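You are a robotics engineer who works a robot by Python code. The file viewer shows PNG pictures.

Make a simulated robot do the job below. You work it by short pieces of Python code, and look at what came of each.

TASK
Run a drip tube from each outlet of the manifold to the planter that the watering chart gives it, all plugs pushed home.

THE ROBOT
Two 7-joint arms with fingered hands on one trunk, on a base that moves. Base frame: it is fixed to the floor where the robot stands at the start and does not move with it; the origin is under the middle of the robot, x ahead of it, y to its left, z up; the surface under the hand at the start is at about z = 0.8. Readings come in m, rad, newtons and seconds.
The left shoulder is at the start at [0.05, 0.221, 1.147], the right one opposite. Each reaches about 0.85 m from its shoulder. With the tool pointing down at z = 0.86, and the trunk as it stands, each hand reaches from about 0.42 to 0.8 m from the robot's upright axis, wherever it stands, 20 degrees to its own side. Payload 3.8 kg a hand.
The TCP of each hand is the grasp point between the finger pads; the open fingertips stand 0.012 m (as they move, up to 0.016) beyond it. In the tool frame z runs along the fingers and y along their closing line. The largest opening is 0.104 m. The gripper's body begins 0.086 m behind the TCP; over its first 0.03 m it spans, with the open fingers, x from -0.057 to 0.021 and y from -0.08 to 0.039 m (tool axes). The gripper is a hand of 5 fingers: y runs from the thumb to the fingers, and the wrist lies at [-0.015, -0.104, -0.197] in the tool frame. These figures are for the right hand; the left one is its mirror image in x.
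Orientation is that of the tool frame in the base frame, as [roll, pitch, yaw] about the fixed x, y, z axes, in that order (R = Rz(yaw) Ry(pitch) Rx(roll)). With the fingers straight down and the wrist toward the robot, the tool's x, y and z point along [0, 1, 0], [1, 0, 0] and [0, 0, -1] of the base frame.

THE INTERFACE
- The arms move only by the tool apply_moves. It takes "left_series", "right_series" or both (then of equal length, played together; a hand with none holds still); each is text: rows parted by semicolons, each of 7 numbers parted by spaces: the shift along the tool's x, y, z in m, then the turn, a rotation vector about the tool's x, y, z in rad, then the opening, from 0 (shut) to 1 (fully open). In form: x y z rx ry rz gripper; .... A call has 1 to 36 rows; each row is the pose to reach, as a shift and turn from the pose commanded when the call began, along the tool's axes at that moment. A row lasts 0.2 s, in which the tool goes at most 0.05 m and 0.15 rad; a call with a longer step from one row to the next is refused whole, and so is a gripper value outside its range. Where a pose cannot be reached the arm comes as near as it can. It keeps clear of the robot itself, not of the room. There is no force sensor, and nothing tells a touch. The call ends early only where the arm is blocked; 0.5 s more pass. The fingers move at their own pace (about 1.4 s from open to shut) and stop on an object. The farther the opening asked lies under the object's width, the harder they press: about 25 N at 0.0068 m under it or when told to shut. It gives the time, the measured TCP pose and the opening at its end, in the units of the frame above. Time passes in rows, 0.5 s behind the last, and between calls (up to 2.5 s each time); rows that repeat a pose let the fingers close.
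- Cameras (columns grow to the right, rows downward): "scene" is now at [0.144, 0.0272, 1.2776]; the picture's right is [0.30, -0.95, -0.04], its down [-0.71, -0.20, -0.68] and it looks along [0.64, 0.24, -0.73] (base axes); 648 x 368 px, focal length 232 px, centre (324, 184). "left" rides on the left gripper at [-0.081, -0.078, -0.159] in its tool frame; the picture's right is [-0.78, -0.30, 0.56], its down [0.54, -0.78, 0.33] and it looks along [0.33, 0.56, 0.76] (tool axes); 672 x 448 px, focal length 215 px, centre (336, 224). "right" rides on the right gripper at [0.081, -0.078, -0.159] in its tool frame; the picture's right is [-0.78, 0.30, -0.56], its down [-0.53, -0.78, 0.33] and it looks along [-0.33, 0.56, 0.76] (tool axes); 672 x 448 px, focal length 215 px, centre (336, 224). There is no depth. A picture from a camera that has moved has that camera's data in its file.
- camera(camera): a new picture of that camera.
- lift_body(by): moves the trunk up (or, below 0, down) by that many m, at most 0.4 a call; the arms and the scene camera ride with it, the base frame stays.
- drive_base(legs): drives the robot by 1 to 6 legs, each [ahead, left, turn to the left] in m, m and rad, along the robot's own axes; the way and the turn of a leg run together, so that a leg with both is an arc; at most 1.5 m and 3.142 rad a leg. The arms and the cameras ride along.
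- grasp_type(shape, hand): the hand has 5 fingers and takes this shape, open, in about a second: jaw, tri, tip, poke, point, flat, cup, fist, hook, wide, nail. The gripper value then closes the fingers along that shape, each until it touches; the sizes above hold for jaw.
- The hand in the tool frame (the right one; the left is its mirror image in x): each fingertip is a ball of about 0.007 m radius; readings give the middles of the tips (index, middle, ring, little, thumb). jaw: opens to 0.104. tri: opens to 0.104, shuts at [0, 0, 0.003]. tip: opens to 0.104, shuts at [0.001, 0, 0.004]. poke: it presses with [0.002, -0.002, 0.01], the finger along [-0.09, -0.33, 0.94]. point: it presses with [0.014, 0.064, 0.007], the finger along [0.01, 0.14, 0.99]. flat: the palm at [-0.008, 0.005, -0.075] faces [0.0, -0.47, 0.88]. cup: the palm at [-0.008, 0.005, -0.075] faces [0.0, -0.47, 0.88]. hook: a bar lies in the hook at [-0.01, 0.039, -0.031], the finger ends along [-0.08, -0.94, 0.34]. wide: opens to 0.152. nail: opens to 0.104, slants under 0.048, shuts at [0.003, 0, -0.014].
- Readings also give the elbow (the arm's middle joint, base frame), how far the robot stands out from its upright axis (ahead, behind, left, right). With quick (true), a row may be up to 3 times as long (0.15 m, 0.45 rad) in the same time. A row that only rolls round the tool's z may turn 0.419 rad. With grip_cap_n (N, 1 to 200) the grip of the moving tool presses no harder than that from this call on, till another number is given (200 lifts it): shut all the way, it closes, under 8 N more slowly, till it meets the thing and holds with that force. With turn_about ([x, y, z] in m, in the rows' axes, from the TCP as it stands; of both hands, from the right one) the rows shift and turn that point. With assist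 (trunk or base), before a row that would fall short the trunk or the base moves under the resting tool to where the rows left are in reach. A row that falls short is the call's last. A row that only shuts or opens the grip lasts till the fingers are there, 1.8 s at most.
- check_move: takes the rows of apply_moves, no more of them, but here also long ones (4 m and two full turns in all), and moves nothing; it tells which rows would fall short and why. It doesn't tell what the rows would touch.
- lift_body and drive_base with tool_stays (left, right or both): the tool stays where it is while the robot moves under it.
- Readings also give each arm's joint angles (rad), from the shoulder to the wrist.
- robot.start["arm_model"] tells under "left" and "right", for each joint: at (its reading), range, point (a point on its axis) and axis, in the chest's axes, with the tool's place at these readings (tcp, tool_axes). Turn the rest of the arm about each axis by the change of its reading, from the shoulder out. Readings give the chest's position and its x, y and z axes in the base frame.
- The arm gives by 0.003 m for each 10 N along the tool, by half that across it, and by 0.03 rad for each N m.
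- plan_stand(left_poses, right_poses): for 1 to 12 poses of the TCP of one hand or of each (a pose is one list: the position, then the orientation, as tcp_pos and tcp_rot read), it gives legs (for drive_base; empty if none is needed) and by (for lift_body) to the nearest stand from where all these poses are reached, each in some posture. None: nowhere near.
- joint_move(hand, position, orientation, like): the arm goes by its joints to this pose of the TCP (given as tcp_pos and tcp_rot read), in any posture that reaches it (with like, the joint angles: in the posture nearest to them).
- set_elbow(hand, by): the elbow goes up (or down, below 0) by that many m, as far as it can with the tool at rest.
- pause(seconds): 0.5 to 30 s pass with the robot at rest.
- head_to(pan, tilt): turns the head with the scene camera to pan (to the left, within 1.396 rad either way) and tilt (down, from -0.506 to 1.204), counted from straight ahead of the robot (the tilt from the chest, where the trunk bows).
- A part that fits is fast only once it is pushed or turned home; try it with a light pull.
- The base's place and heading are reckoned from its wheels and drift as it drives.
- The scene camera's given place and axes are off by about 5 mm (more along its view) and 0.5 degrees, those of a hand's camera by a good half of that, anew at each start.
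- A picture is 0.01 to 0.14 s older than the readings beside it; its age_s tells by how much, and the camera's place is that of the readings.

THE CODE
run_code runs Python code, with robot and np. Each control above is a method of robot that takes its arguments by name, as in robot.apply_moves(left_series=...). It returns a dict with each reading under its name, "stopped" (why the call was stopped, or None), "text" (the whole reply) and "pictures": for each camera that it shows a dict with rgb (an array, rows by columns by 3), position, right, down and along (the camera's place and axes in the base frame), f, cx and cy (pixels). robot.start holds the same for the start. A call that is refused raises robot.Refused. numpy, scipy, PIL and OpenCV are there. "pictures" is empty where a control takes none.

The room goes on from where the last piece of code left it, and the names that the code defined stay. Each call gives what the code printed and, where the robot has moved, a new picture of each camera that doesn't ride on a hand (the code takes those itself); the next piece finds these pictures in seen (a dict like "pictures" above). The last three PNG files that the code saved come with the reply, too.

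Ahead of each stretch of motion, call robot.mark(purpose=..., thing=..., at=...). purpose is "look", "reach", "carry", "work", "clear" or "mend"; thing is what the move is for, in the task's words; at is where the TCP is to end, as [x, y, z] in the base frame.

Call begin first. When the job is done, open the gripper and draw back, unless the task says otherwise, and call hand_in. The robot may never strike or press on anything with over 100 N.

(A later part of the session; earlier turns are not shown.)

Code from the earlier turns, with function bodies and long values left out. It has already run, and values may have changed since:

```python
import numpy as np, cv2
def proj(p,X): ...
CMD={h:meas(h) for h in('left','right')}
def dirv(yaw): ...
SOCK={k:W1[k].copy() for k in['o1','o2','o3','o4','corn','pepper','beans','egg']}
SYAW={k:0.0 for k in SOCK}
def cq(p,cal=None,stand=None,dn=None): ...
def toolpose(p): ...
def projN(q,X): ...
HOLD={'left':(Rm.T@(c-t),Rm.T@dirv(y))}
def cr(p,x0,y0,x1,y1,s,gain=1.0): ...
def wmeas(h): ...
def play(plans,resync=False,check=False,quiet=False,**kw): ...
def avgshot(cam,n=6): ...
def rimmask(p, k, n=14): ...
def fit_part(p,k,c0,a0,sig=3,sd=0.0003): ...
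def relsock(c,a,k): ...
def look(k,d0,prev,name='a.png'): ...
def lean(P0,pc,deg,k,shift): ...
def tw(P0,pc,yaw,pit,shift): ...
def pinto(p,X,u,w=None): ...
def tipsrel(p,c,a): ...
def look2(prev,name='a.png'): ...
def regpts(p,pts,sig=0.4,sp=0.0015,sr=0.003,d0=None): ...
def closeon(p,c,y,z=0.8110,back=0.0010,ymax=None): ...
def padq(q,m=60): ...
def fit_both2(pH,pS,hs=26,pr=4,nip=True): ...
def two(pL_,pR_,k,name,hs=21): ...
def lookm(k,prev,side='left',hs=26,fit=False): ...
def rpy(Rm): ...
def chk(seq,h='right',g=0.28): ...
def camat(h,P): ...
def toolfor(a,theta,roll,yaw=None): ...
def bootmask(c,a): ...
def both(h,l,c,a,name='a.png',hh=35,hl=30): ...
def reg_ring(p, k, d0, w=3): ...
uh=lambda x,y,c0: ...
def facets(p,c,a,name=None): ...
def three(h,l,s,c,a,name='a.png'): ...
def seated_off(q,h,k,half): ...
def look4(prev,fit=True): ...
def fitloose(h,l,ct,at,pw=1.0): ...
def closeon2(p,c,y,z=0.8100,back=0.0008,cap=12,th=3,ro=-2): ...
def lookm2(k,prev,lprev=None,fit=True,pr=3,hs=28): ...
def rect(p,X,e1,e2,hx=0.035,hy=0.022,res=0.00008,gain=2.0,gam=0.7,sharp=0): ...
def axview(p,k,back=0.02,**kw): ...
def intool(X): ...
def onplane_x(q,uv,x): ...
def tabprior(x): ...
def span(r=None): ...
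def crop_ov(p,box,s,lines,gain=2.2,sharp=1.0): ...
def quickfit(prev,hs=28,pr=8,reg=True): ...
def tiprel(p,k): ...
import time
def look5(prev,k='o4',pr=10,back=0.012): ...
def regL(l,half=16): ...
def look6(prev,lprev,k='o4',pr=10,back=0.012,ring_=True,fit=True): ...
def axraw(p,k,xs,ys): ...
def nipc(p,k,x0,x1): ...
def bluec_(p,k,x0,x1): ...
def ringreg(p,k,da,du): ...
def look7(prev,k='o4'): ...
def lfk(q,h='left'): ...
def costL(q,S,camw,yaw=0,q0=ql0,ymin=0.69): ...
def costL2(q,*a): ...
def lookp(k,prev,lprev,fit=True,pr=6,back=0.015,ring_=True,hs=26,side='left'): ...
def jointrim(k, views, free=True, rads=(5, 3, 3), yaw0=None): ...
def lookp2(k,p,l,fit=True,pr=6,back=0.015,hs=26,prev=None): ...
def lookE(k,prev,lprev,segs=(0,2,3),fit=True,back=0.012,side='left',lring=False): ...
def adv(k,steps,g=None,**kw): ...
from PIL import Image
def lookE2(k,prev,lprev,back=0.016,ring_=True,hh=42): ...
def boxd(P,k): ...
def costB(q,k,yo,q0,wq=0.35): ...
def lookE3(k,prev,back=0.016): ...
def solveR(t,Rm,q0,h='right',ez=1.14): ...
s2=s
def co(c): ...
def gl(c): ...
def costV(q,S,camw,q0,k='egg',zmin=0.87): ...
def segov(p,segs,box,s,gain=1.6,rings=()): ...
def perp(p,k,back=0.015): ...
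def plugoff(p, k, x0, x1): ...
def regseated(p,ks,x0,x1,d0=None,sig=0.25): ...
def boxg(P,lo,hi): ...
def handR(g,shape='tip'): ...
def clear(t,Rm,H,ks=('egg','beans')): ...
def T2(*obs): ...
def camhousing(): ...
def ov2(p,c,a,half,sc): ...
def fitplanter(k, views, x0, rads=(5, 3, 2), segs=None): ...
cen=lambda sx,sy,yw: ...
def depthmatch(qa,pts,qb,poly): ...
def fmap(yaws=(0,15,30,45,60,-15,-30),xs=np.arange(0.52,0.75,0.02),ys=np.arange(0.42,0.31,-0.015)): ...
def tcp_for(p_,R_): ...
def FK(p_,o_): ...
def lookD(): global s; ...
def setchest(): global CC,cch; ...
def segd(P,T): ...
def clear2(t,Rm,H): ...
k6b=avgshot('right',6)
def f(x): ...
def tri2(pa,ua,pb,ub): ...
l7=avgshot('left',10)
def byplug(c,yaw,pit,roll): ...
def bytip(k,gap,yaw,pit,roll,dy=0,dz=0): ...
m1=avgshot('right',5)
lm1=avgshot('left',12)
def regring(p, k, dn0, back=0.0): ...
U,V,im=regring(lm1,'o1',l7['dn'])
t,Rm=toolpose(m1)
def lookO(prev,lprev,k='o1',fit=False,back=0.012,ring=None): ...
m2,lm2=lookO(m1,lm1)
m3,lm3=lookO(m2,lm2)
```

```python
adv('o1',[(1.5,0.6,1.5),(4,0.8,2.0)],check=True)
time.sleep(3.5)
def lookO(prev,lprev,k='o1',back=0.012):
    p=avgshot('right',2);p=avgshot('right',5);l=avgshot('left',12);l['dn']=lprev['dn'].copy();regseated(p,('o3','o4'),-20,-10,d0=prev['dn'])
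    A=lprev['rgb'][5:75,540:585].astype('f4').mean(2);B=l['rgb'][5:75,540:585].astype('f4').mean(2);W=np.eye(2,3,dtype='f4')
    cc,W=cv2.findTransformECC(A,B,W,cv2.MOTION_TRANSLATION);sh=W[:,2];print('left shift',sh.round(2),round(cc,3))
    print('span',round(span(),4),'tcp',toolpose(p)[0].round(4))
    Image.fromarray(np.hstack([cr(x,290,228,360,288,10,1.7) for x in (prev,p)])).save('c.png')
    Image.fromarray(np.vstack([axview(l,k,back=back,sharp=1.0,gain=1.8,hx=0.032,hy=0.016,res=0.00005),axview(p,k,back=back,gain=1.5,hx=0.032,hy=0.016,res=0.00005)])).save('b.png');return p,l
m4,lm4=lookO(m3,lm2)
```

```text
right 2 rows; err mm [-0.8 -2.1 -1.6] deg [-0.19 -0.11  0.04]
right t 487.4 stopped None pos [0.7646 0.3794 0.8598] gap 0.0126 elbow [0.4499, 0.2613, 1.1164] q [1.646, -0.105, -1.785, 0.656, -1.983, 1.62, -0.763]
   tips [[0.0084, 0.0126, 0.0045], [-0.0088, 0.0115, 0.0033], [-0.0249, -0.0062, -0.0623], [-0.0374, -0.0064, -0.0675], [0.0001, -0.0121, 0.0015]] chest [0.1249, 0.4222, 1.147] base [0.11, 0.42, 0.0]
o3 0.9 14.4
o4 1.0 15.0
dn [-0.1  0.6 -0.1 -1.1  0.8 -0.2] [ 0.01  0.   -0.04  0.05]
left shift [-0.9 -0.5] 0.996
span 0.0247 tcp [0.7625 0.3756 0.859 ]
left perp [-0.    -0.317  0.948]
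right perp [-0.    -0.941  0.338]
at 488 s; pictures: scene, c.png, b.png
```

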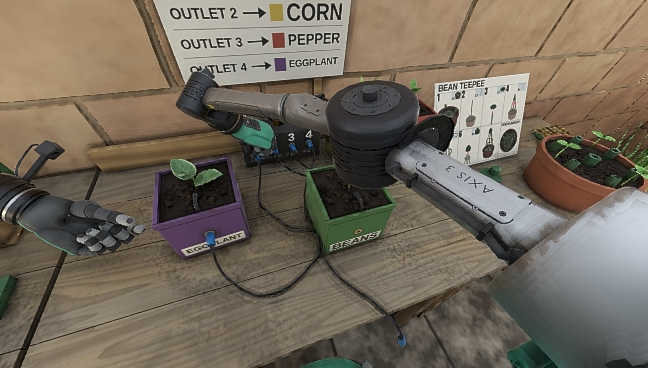

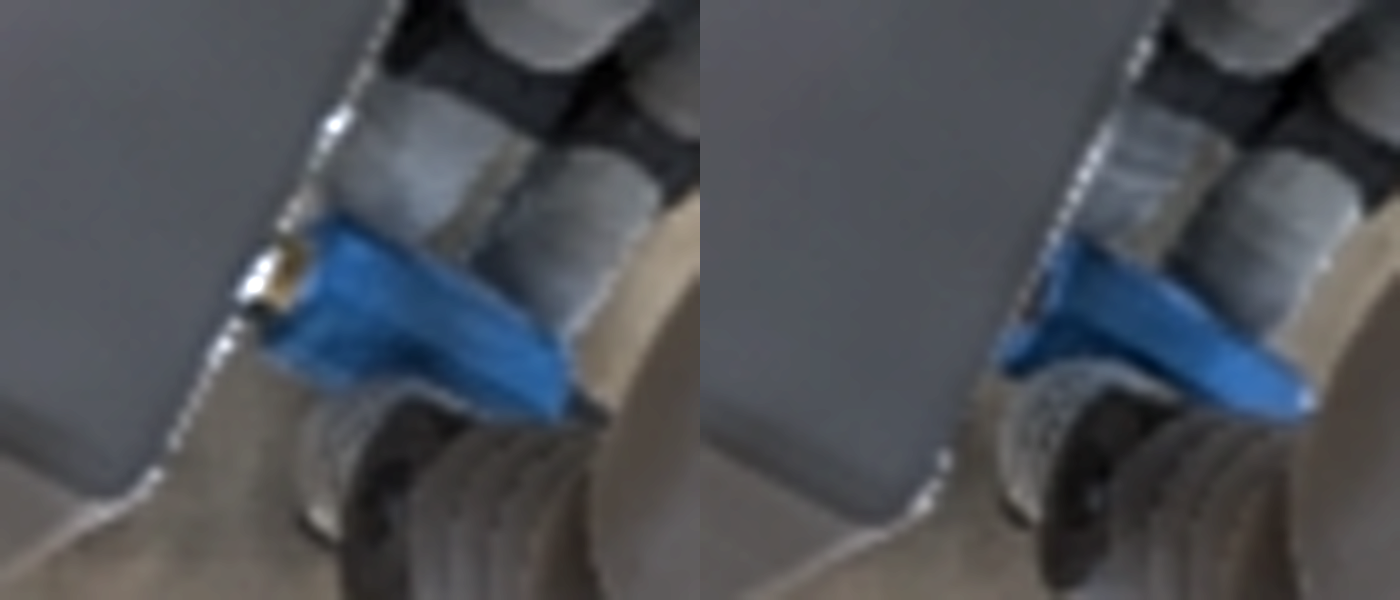

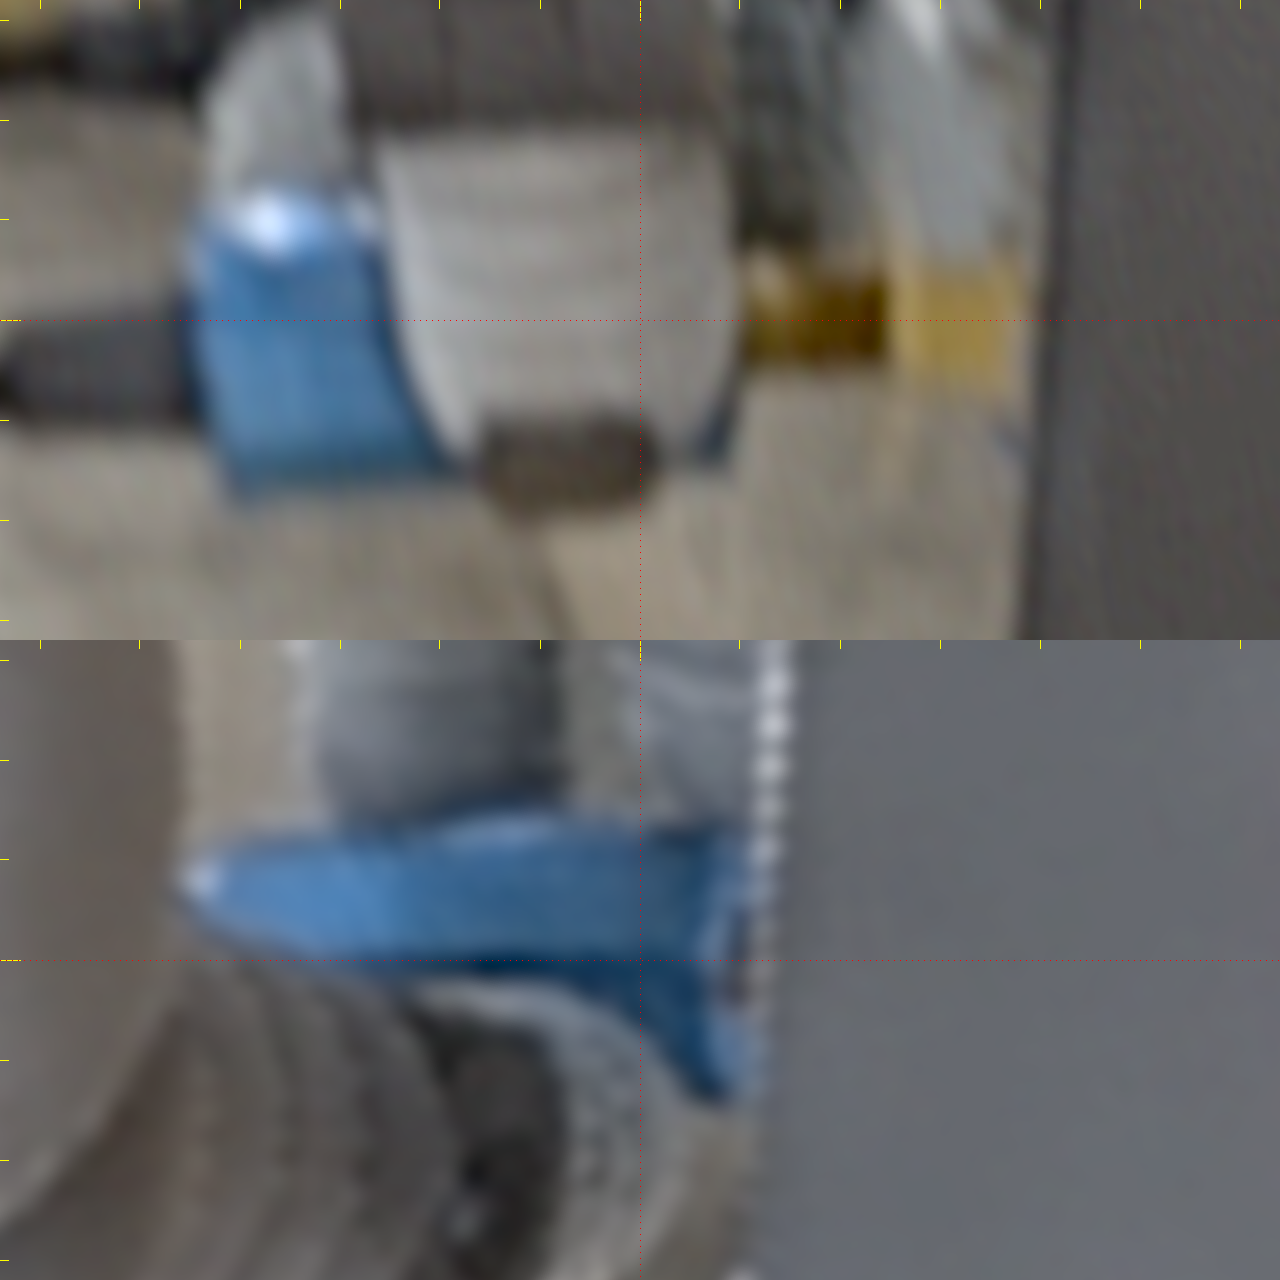

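```python
adv('o1',[(1.5,0,-0.2),(3.5,0,-0.4),(5.5,0,-0.5)],grip_cap_n=14,check=True)
time.sleep(3.5)
m5,lm5=lookO(m4,lm4)
```

```text
right 3 rows; err mm [-3.7 -2.8 -1.3] deg [-0.31  0.12 -0.27]
right t 488.5 stopped None pos [0.7672 0.3787 0.8596] gap 0.0095 elbow [0.449, 0.2708, 1.1123] q [1.609, -0.136, -1.719, 0.583, -2.056, 1.623, -0.801]
   tips [[0.0075, 0.0118, 0.0037], [-0.0087, 0.0106, 0.0037], [-0.0259, -0.0053, -0.0644], [-0.0372, -0.0058, -0.0696], [0.0, -0.0107, 0.0013]] chest [0.1209, 0.4221, 1.1501] base [0.1098, 0.42, 0.0]
o3 0.3 14.2
o4 0.5 15.2
dn [-0.2  0.8  0.1 -1.2  0.7 -0.2] [ 0.04 -0.05 -0.05  0.07]
left shift [ 0.67 -2.11] 0.997
span 0.0225 tcp [0.7646 0.3767 0.8602]
left perp [-0.    -0.32   0.948]
right perp [-0.    -0.94   0.341]
at 489 s; pictures: scene, c.png, b.png
```

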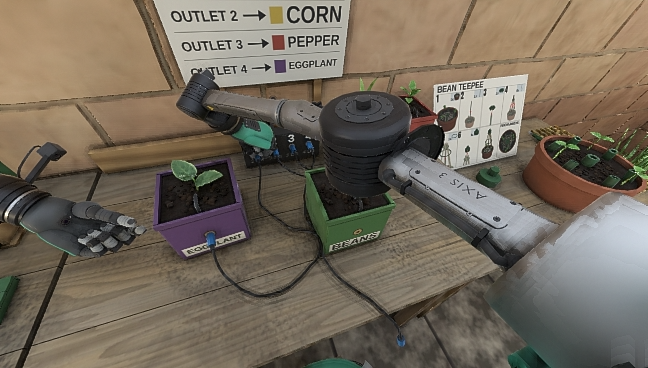

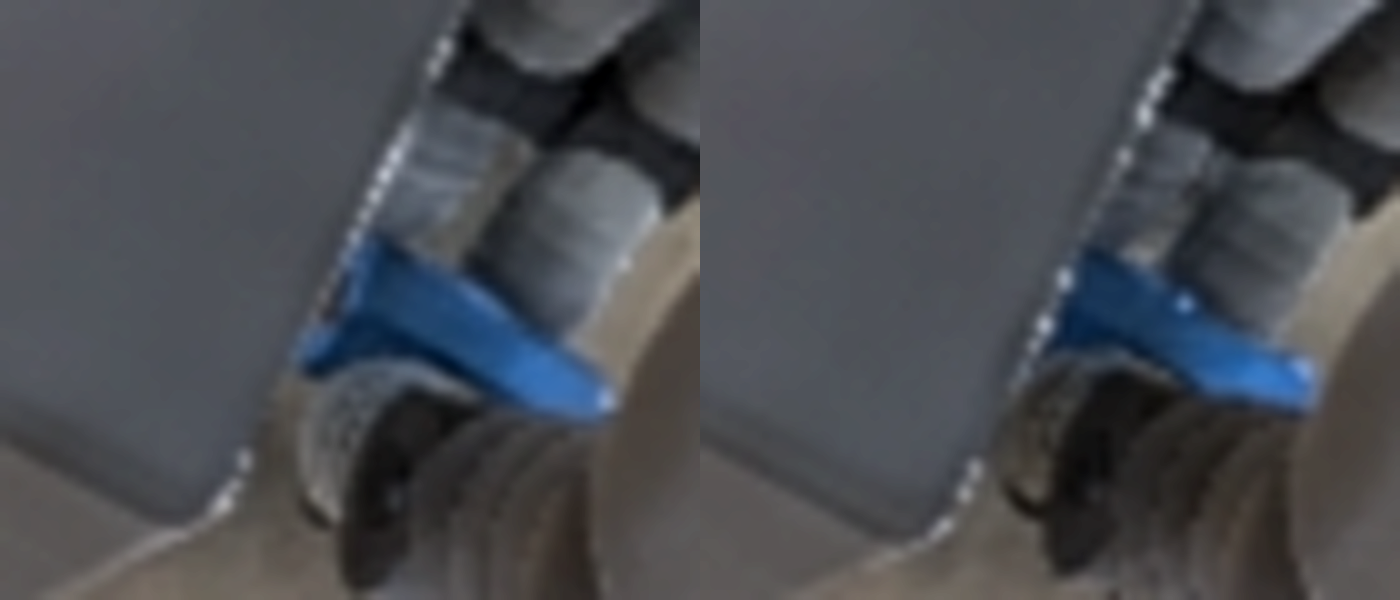

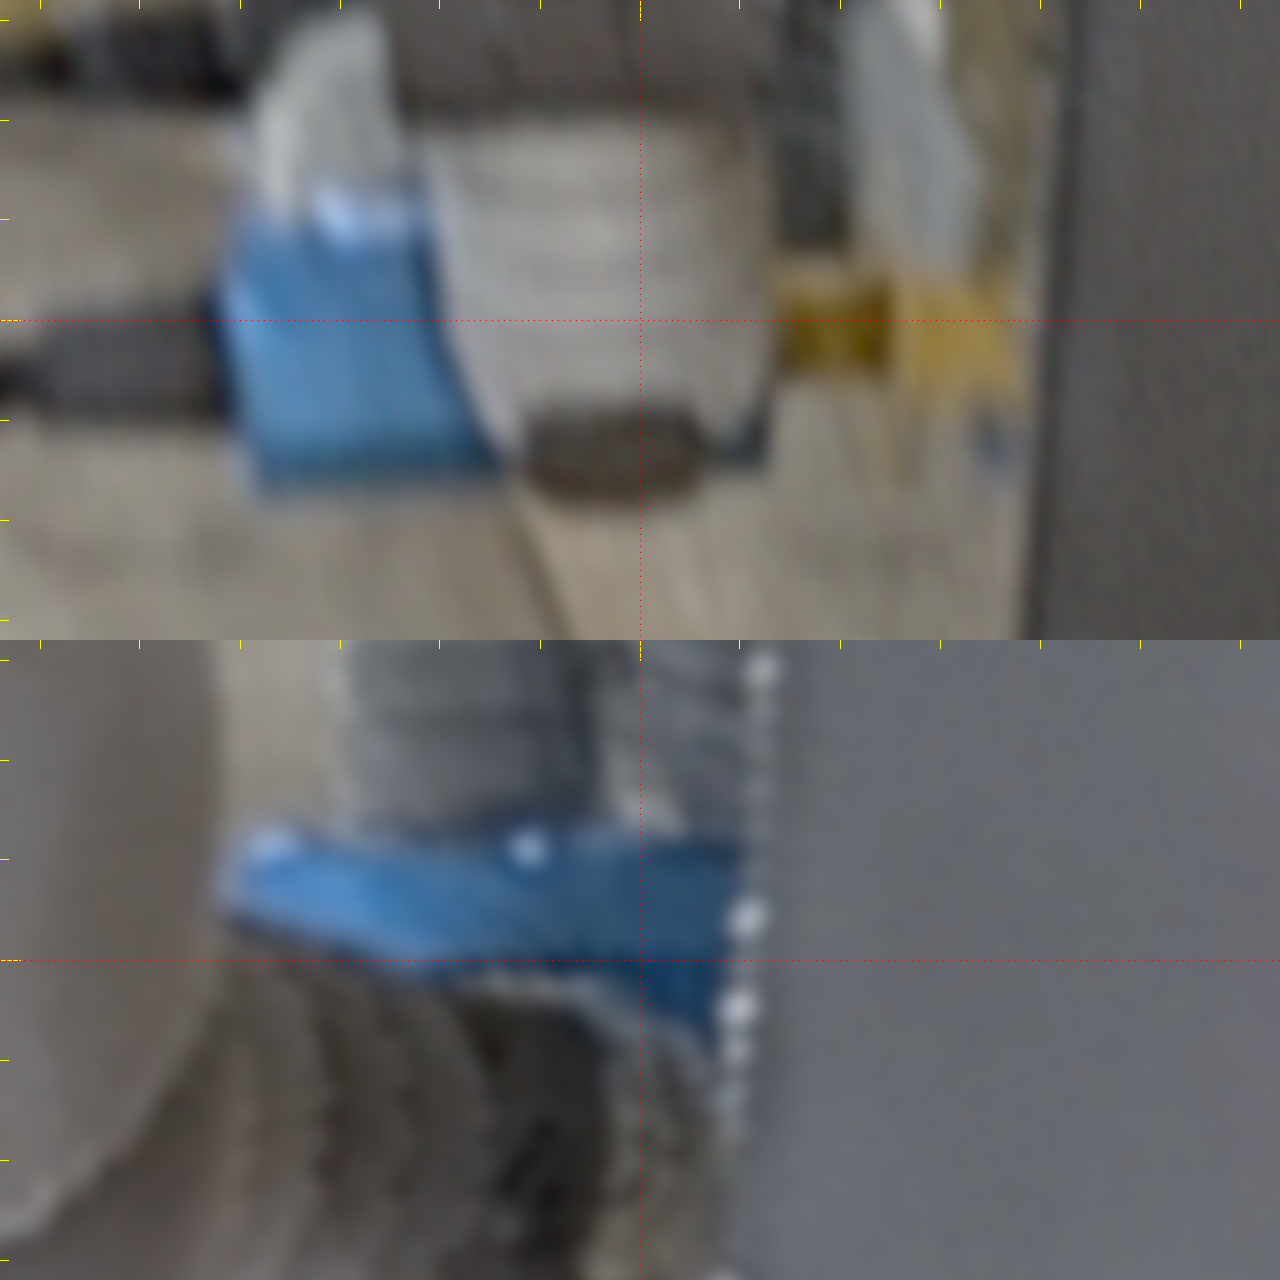

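```python
robot.mark(purpose='mend',thing='plug in outlet 1, grip it further back',at=(CMD['right'][0]+[-0.0105,0,-0.003]).tolist())
adv('o1',[(-2.5,0,0),(-3,0,0),(-10.5,0,-2.8)],g=0.19)
time.sleep(3.5)
m6,lm6=lookO(m5,lm5)
```

```text
right 3 rows; err mm [ 2.6 -1.2 -2.5] deg [-0.24 -0.17  0.09]
right t 489.7 stopped None pos [0.763  0.3803 0.8556] gap 0.0191 elbow [0.4511, 0.2552, 1.1103] q [1.611, -0.082, -1.723, 0.696, -2.058, 1.641, -0.745]
   tips [[0.0068, 0.0174, 0.0039], [-0.0091, 0.0146, 0.0031], [-0.0259, -0.0053, -0.0644], [-0.0372, -0.0058, -0.0696], [-0.0012, -0.0163, 0.0031]] chest [0.1247, 0.4214, 1.1502] base [0.1102, 0.4201, 0.0]
o3 -0.6 14.4
o4 -0.55 15.5
dn [ 0.   0.4 -0.  -1.1  0.8 -0.2] [ 0.02 -0.04  0.    0.01]
left shift [-0.39  2.97] 0.972
span 0.0337 tcp [0.758  0.3755 0.8546]
left perp [-0.    -0.314  0.949]
right perp [-0.    -0.939  0.345]
at 490 s; pictures: scene, c.png, b.png
```

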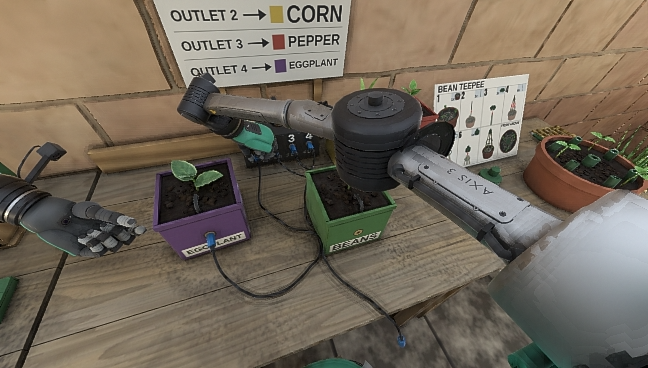

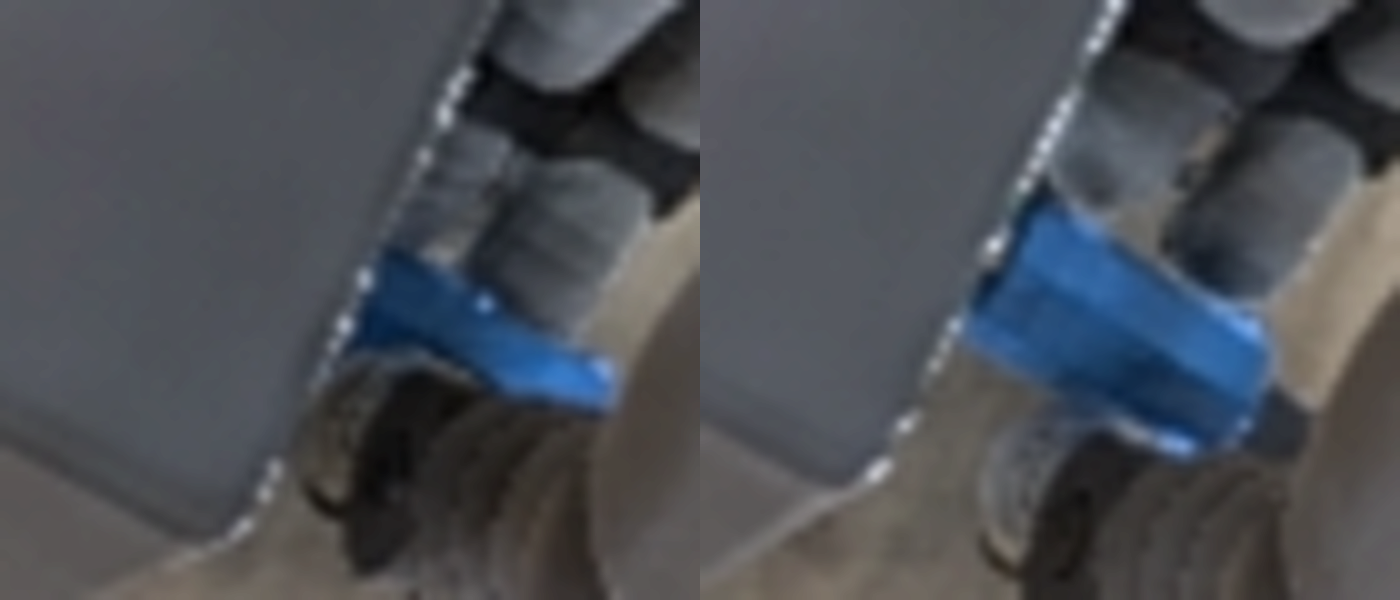

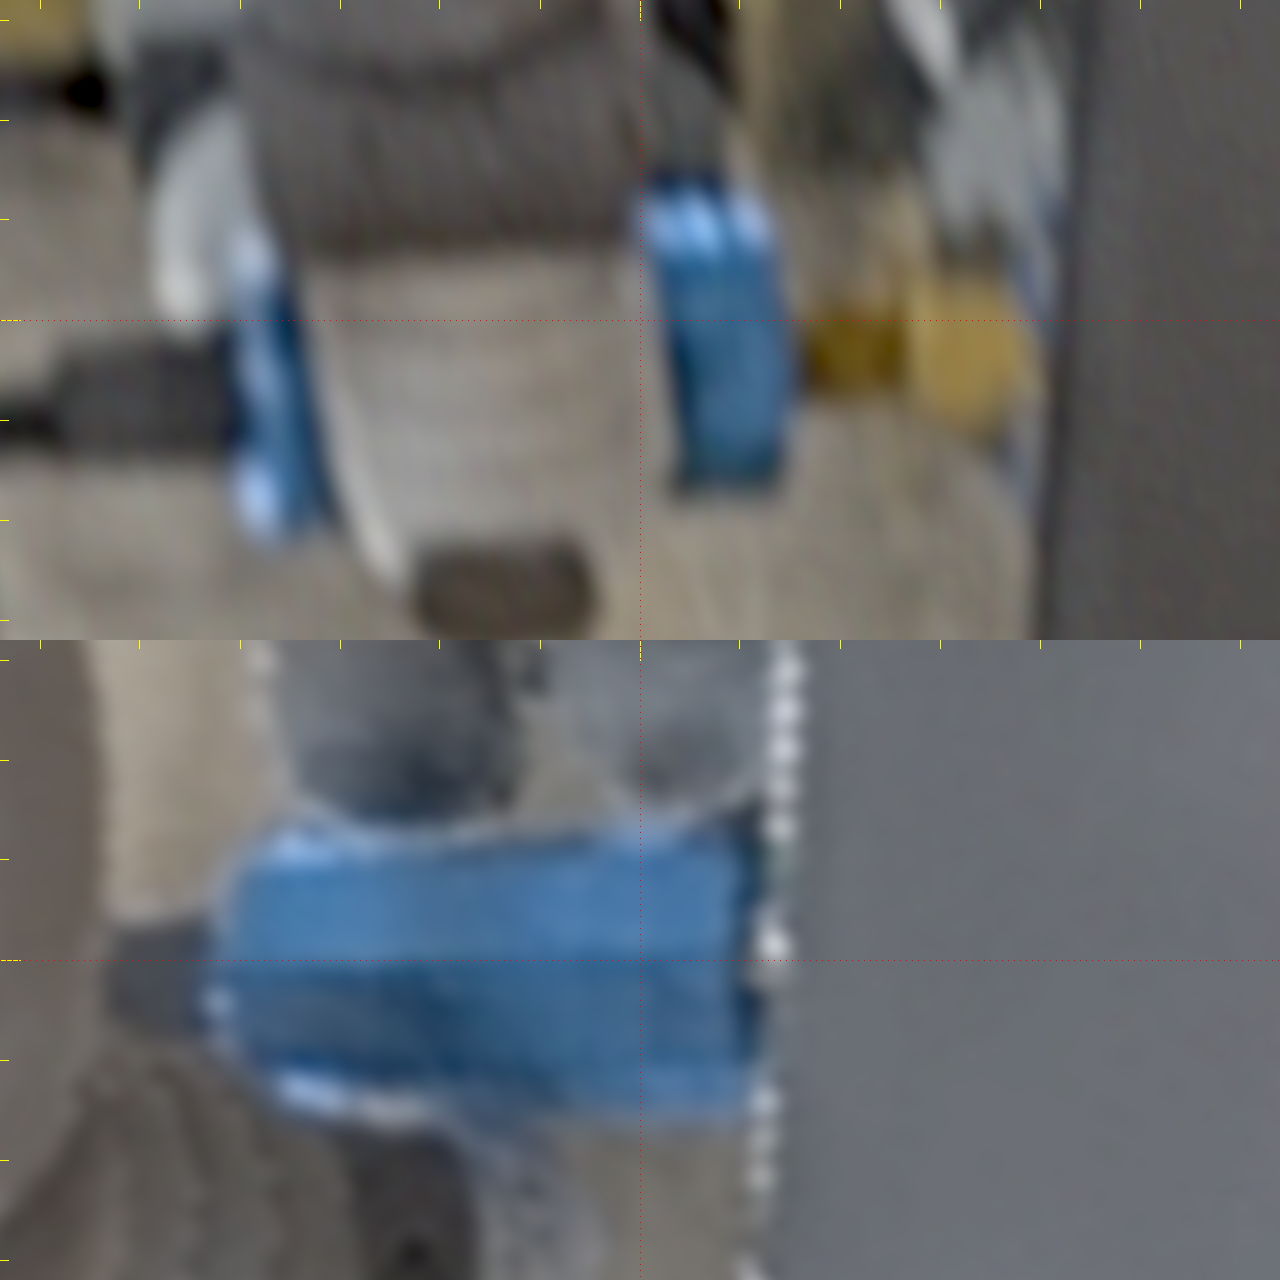

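```python
robot.mark(purpose='work',thing='plug into outlet 1, push home',at=(CMD['right'][0]+[0.008,0,0.003]).tolist())
t,Rm=CMD['right']
pl=[(t+np.array(d)*1e-3,Rm,g) for d,g in [((-1.5,0,1.3),0.19),((-1.5,0,1.3),0.0),((-1.0,0,2.2),0.0),((3,0,2.8),0.0),((6.5,0,2.8),0.0),((9.5,0,2.8),0.0)]]
play({'right':pl},grip_cap_n=22,check=True)
time.sleep(3.5)
m7,lm7=lookO(m6,lm6)
```

```text
right 6 rows; err mm [-3.9 -3.1 -2. ] deg [-0.26  0.18 -0.14]
right t 491.9 stopped None pos [0.766  0.3784 0.8589] gap 0.0112 elbow [0.4474, 0.2686, 1.1088] q [1.609, -0.127, -1.721, 0.599, -2.053, 1.627, -0.796]
   tips [[0.0082, 0.011, 0.0028], [-0.0093, 0.0109, 0.0034], [-0.0247, -0.0055, -0.0643], [-0.0352, -0.0071, -0.0688], [-0.0007, -0.0114, 0.0021]] chest [0.1226, 0.4213, 1.1492] base [0.1098, 0.42, 0.0]
o3 0.9 14.4
o4 1.15 15.1
dn [-0.4  1.1  0.4 -1.3  0.6 -0.2] [ 0.04 -0.04 -0.08  0.1 ]
left shift [ 0.49 -2.53] 0.981
span 0.0224 tcp [0.7631 0.3755 0.8587]
left perp [-0.    -0.316  0.949]
right perp [-0.    -0.941  0.339]
at 492 s; pictures: scene, c.png, b.png
```

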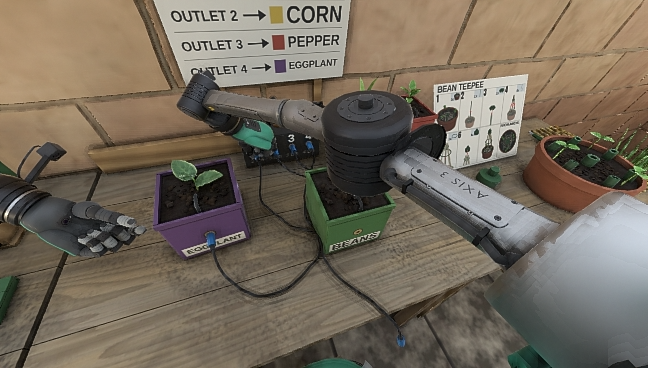

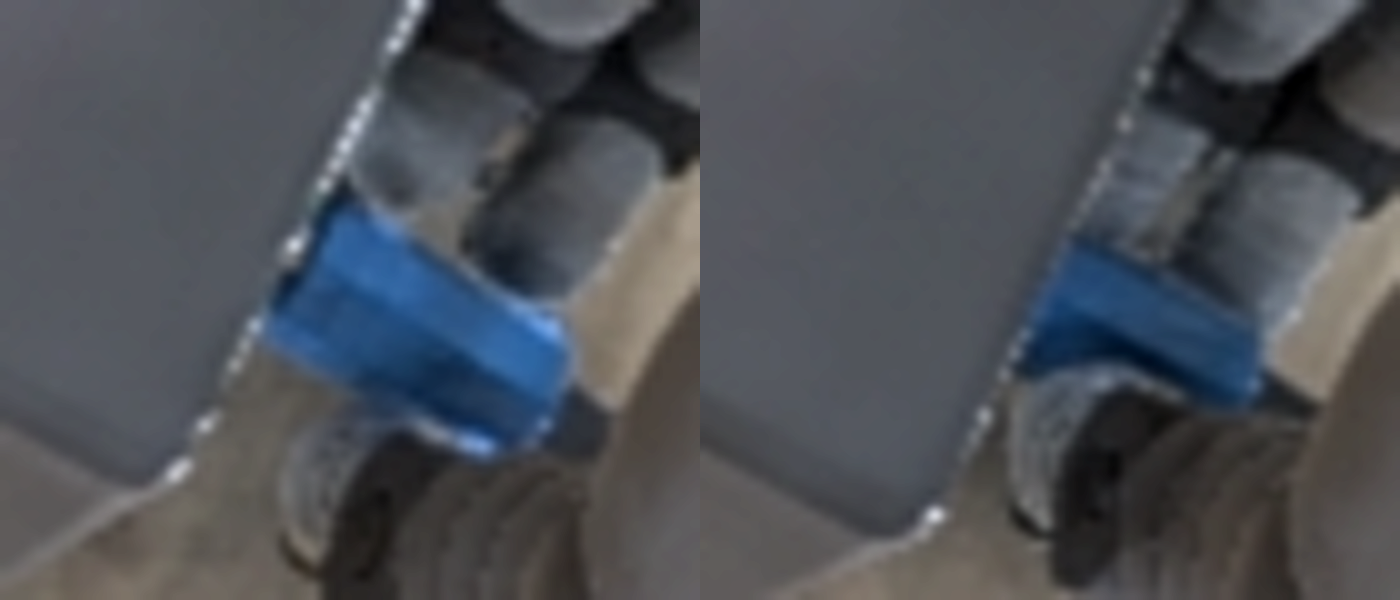

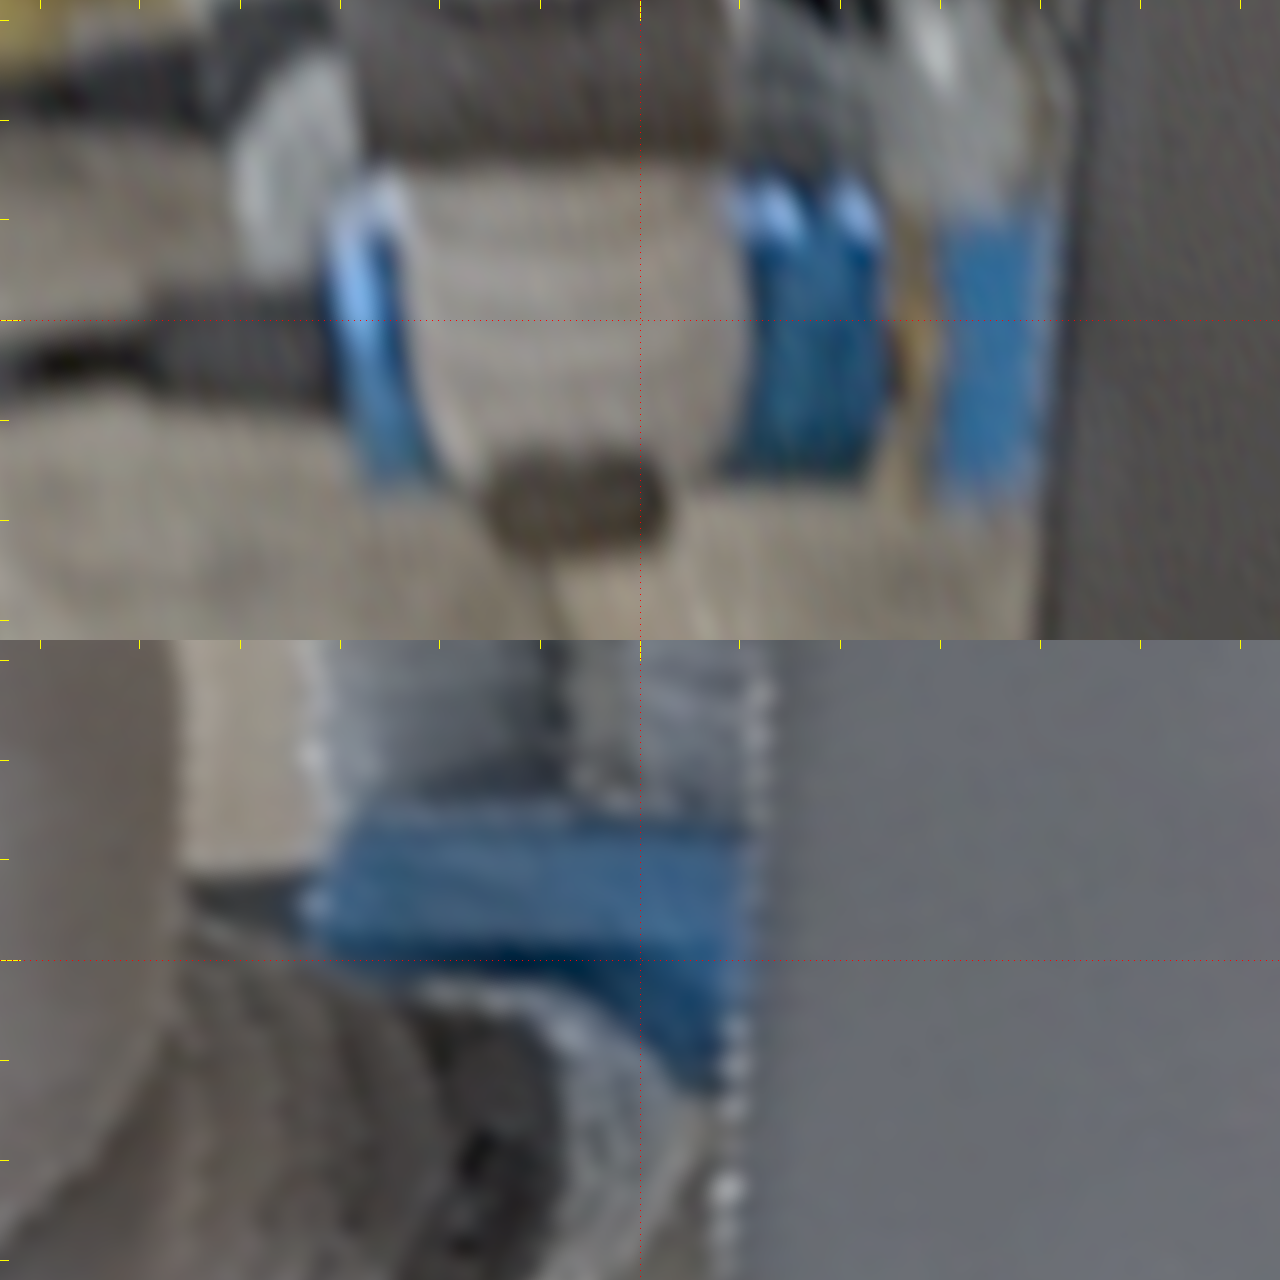

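```python
adv('o1',[(2.5,0.4,0)],check=True)
time.sleep(3.5)
m8,lm8=lookO(m7,lm7)
Image.fromarray(np.vstack([axview(m8,k_,back=0.016,gain=1.5,hx=0.032,hy=0.009,res=0.00005) for k_ in('o1','o3','o4')])).save('a.png')
```

```text
right 1 rows; err mm [-4.6 -1.4 -2.3] deg [-0.37  0.23 -0.56]
right t 492.4 stopped None pos [0.7678 0.3805 0.8586] gap 0.0112 elbow [0.4452, 0.2729, 1.1098] q [1.607, -0.147, -1.721, 0.562, -2.051, 1.623, -0.81]
   tips [[0.0082, 0.011, 0.0028], [-0.0093, 0.0109, 0.0034], [-0.0253, -0.0051, -0.0647], [-0.0369, -0.0055, -0.0706], [-0.0007, -0.0114, 0.0021]] chest [0.1205, 0.4214, 1.1487] base [0.1098, 0.42, 0.0]
o3 -1.1 14.6
o4 -1.15 15.5
dn [ 0.1  0.3  0.1 -1.1  0.8 -0.2] [ 0.   -0.02  0.04 -0.04]
left shift [-0.08 -1.22] 0.991
span 0.0224 tcp [0.7643 0.3753 0.8579]
left perp [-0.    -0.318  0.948]
right perp [-0.    -0.941  0.337]
right perp [-0.    -0.941  0.337]
right perp [-0.    -0.74   0.672]
right perp [-0.    -0.646  0.764]
at 492 s; pictures: scene, c.png, b.png, a.png
```

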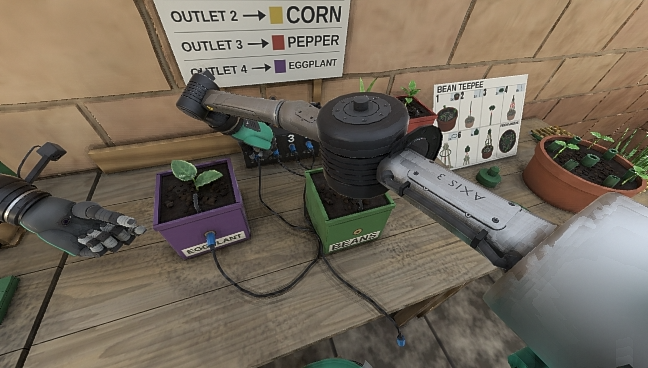

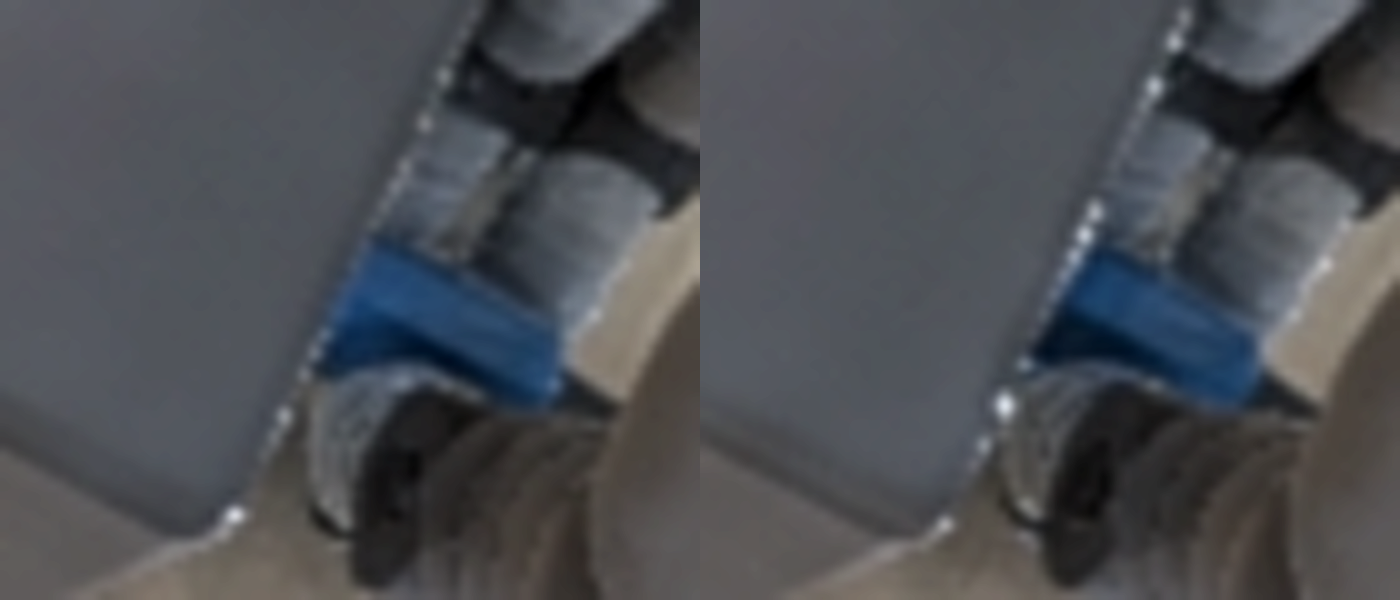

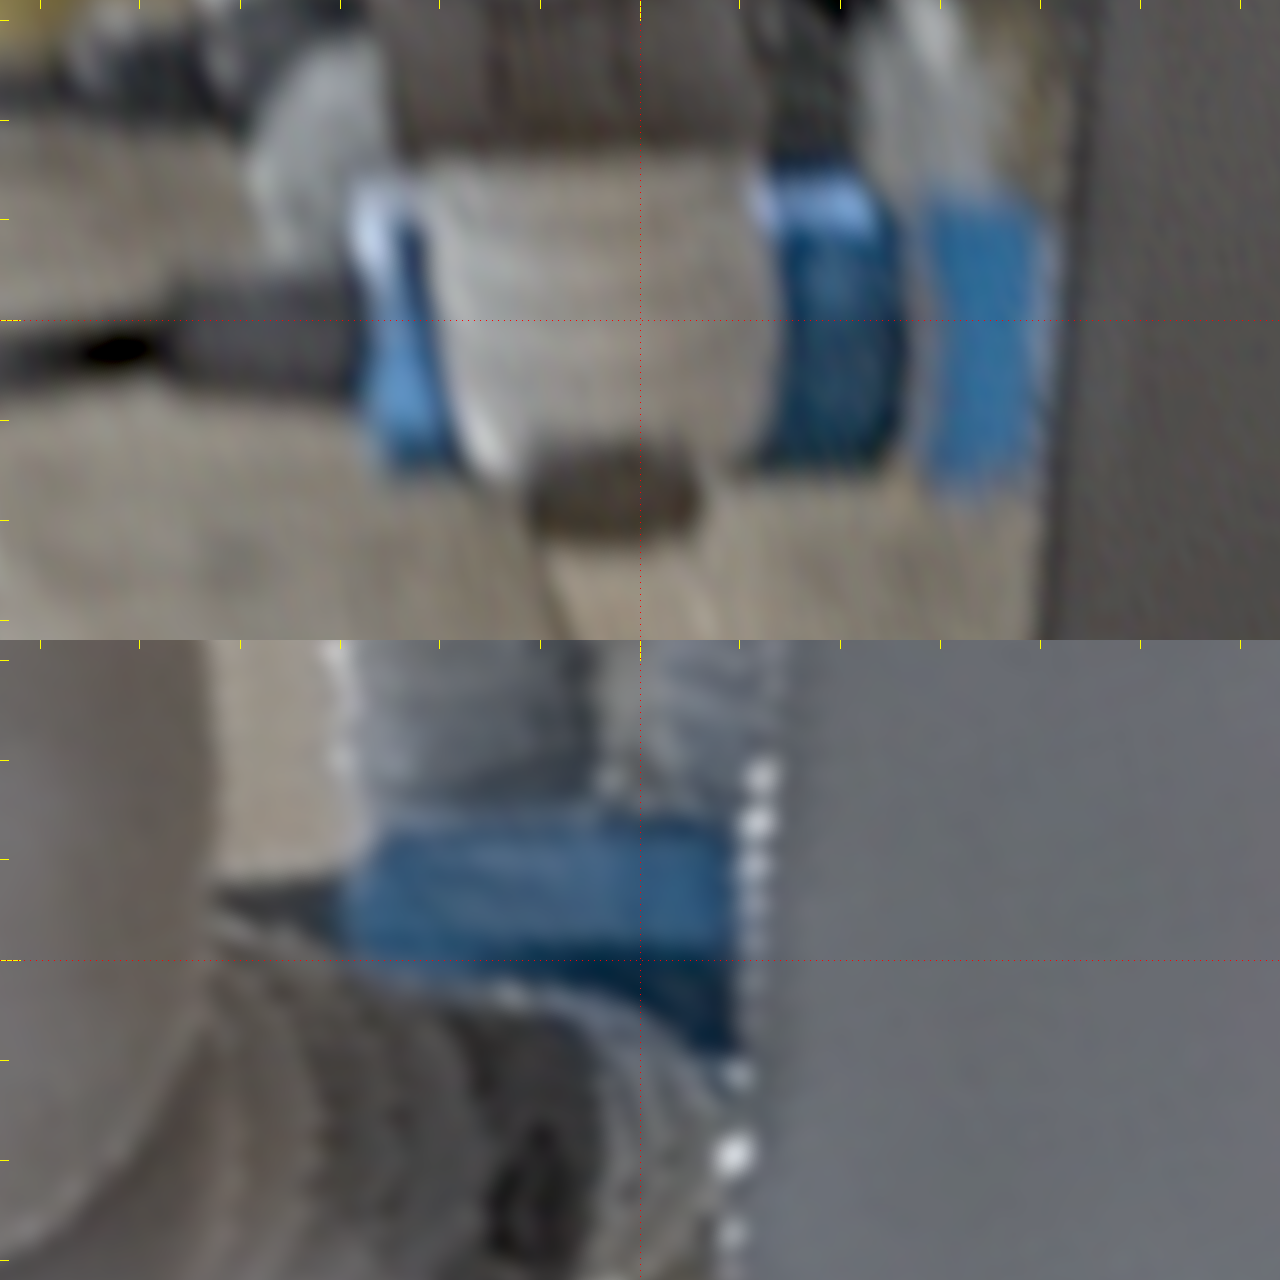

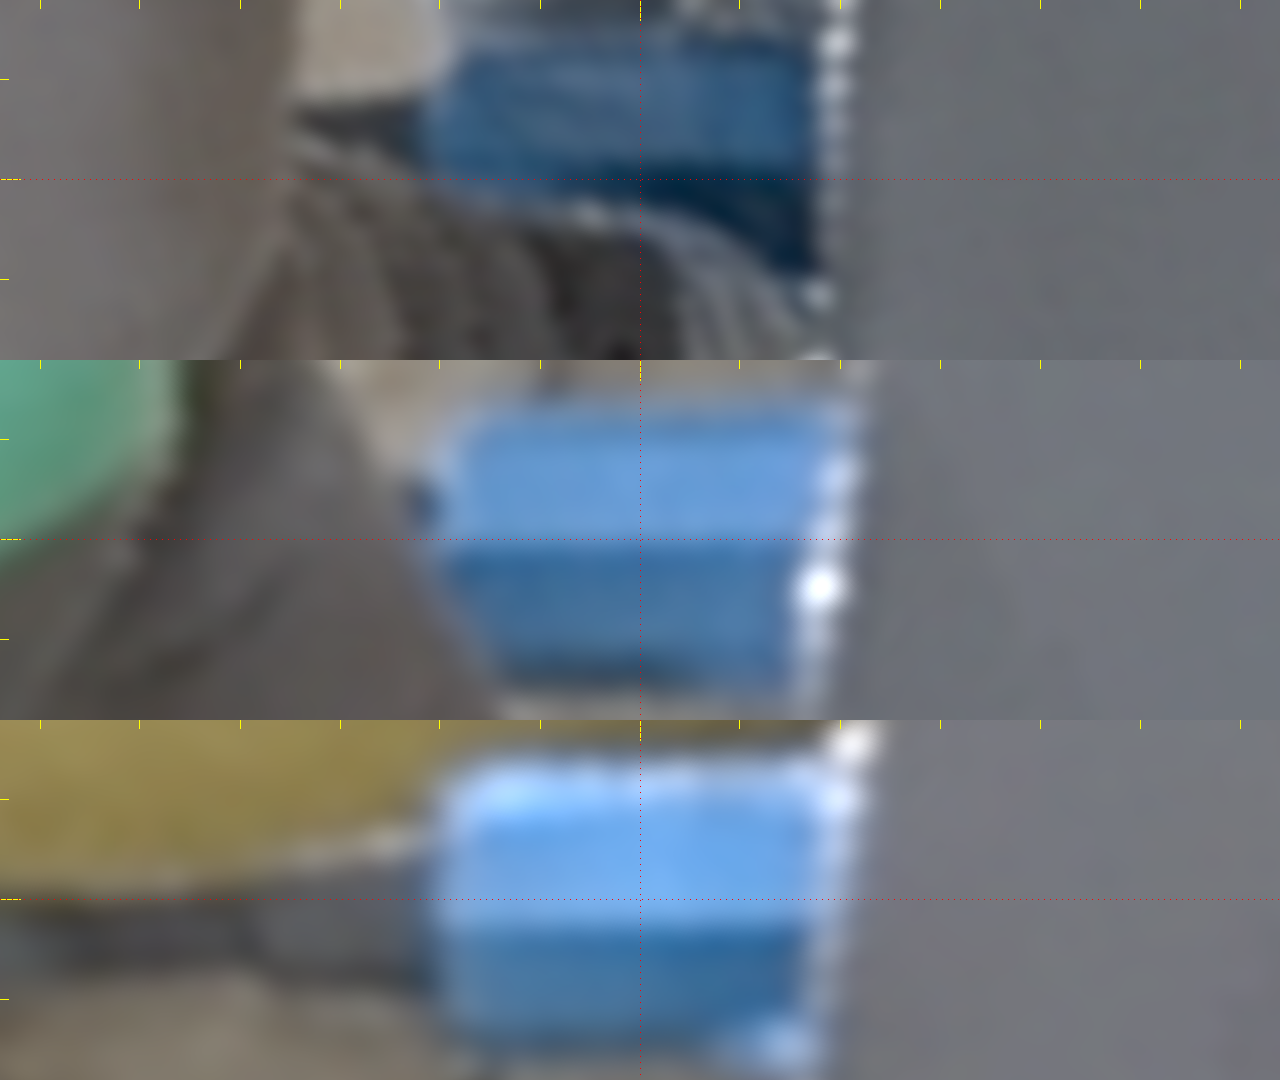

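```python
robot.mark(purpose='work',thing='plug in outlet 1, light pull',at=(CMD['right'][0]+[-0.009,0,0]).tolist())
adv('o1',[(-4.5,0,0),(-9,0,0)],grip_cap_n=8)
time.sleep(3.5)
m9,lm9=lookO(m8,lm8)
s6=avgshot('scene',8);s6['dn']=s2['dn'].copy()
Image.fromarray(cr(s6,230,140,450,368,5,1.5)).save('a.png')
```

```text
right 2 rows; err mm [ 1.7 -2.5 -1.7] deg [-0.3  -0.11  0.14]
right t 494.0 stopped None pos [0.7651 0.3794 0.8592] gap 0.0108 elbow [0.4504, 0.2546, 1.1106] q [1.616, -0.094, -1.721, 0.67, -2.054, 1.637, -0.763]
   tips [[0.0087, 0.0122, 0.005], [-0.0093, 0.0109, 0.0034], [-0.0253, -0.0051, -0.0647], [-0.038, -0.0048, -0.0712], [0.0005, -0.0129, 0.0024]] chest [0.1239, 0.422, 1.1487] base [0.11, 0.42, 0.0]
o3 0.45 14.3
o4 0.4 15.2
dn [-0.1  0.6  0.2 -1.2  0.7 -0.2] [-0.02  0.03  0.   -0.01]
left shift [-0.31  3.63] 0.979
span 0.0251 tcp [0.7623 0.3757 0.8586]
left perp [-0.    -0.314  0.949]
right perp [-0.    -0.941  0.339]
at 494 s; pictures: scene, c.png, b.png, a.png
```

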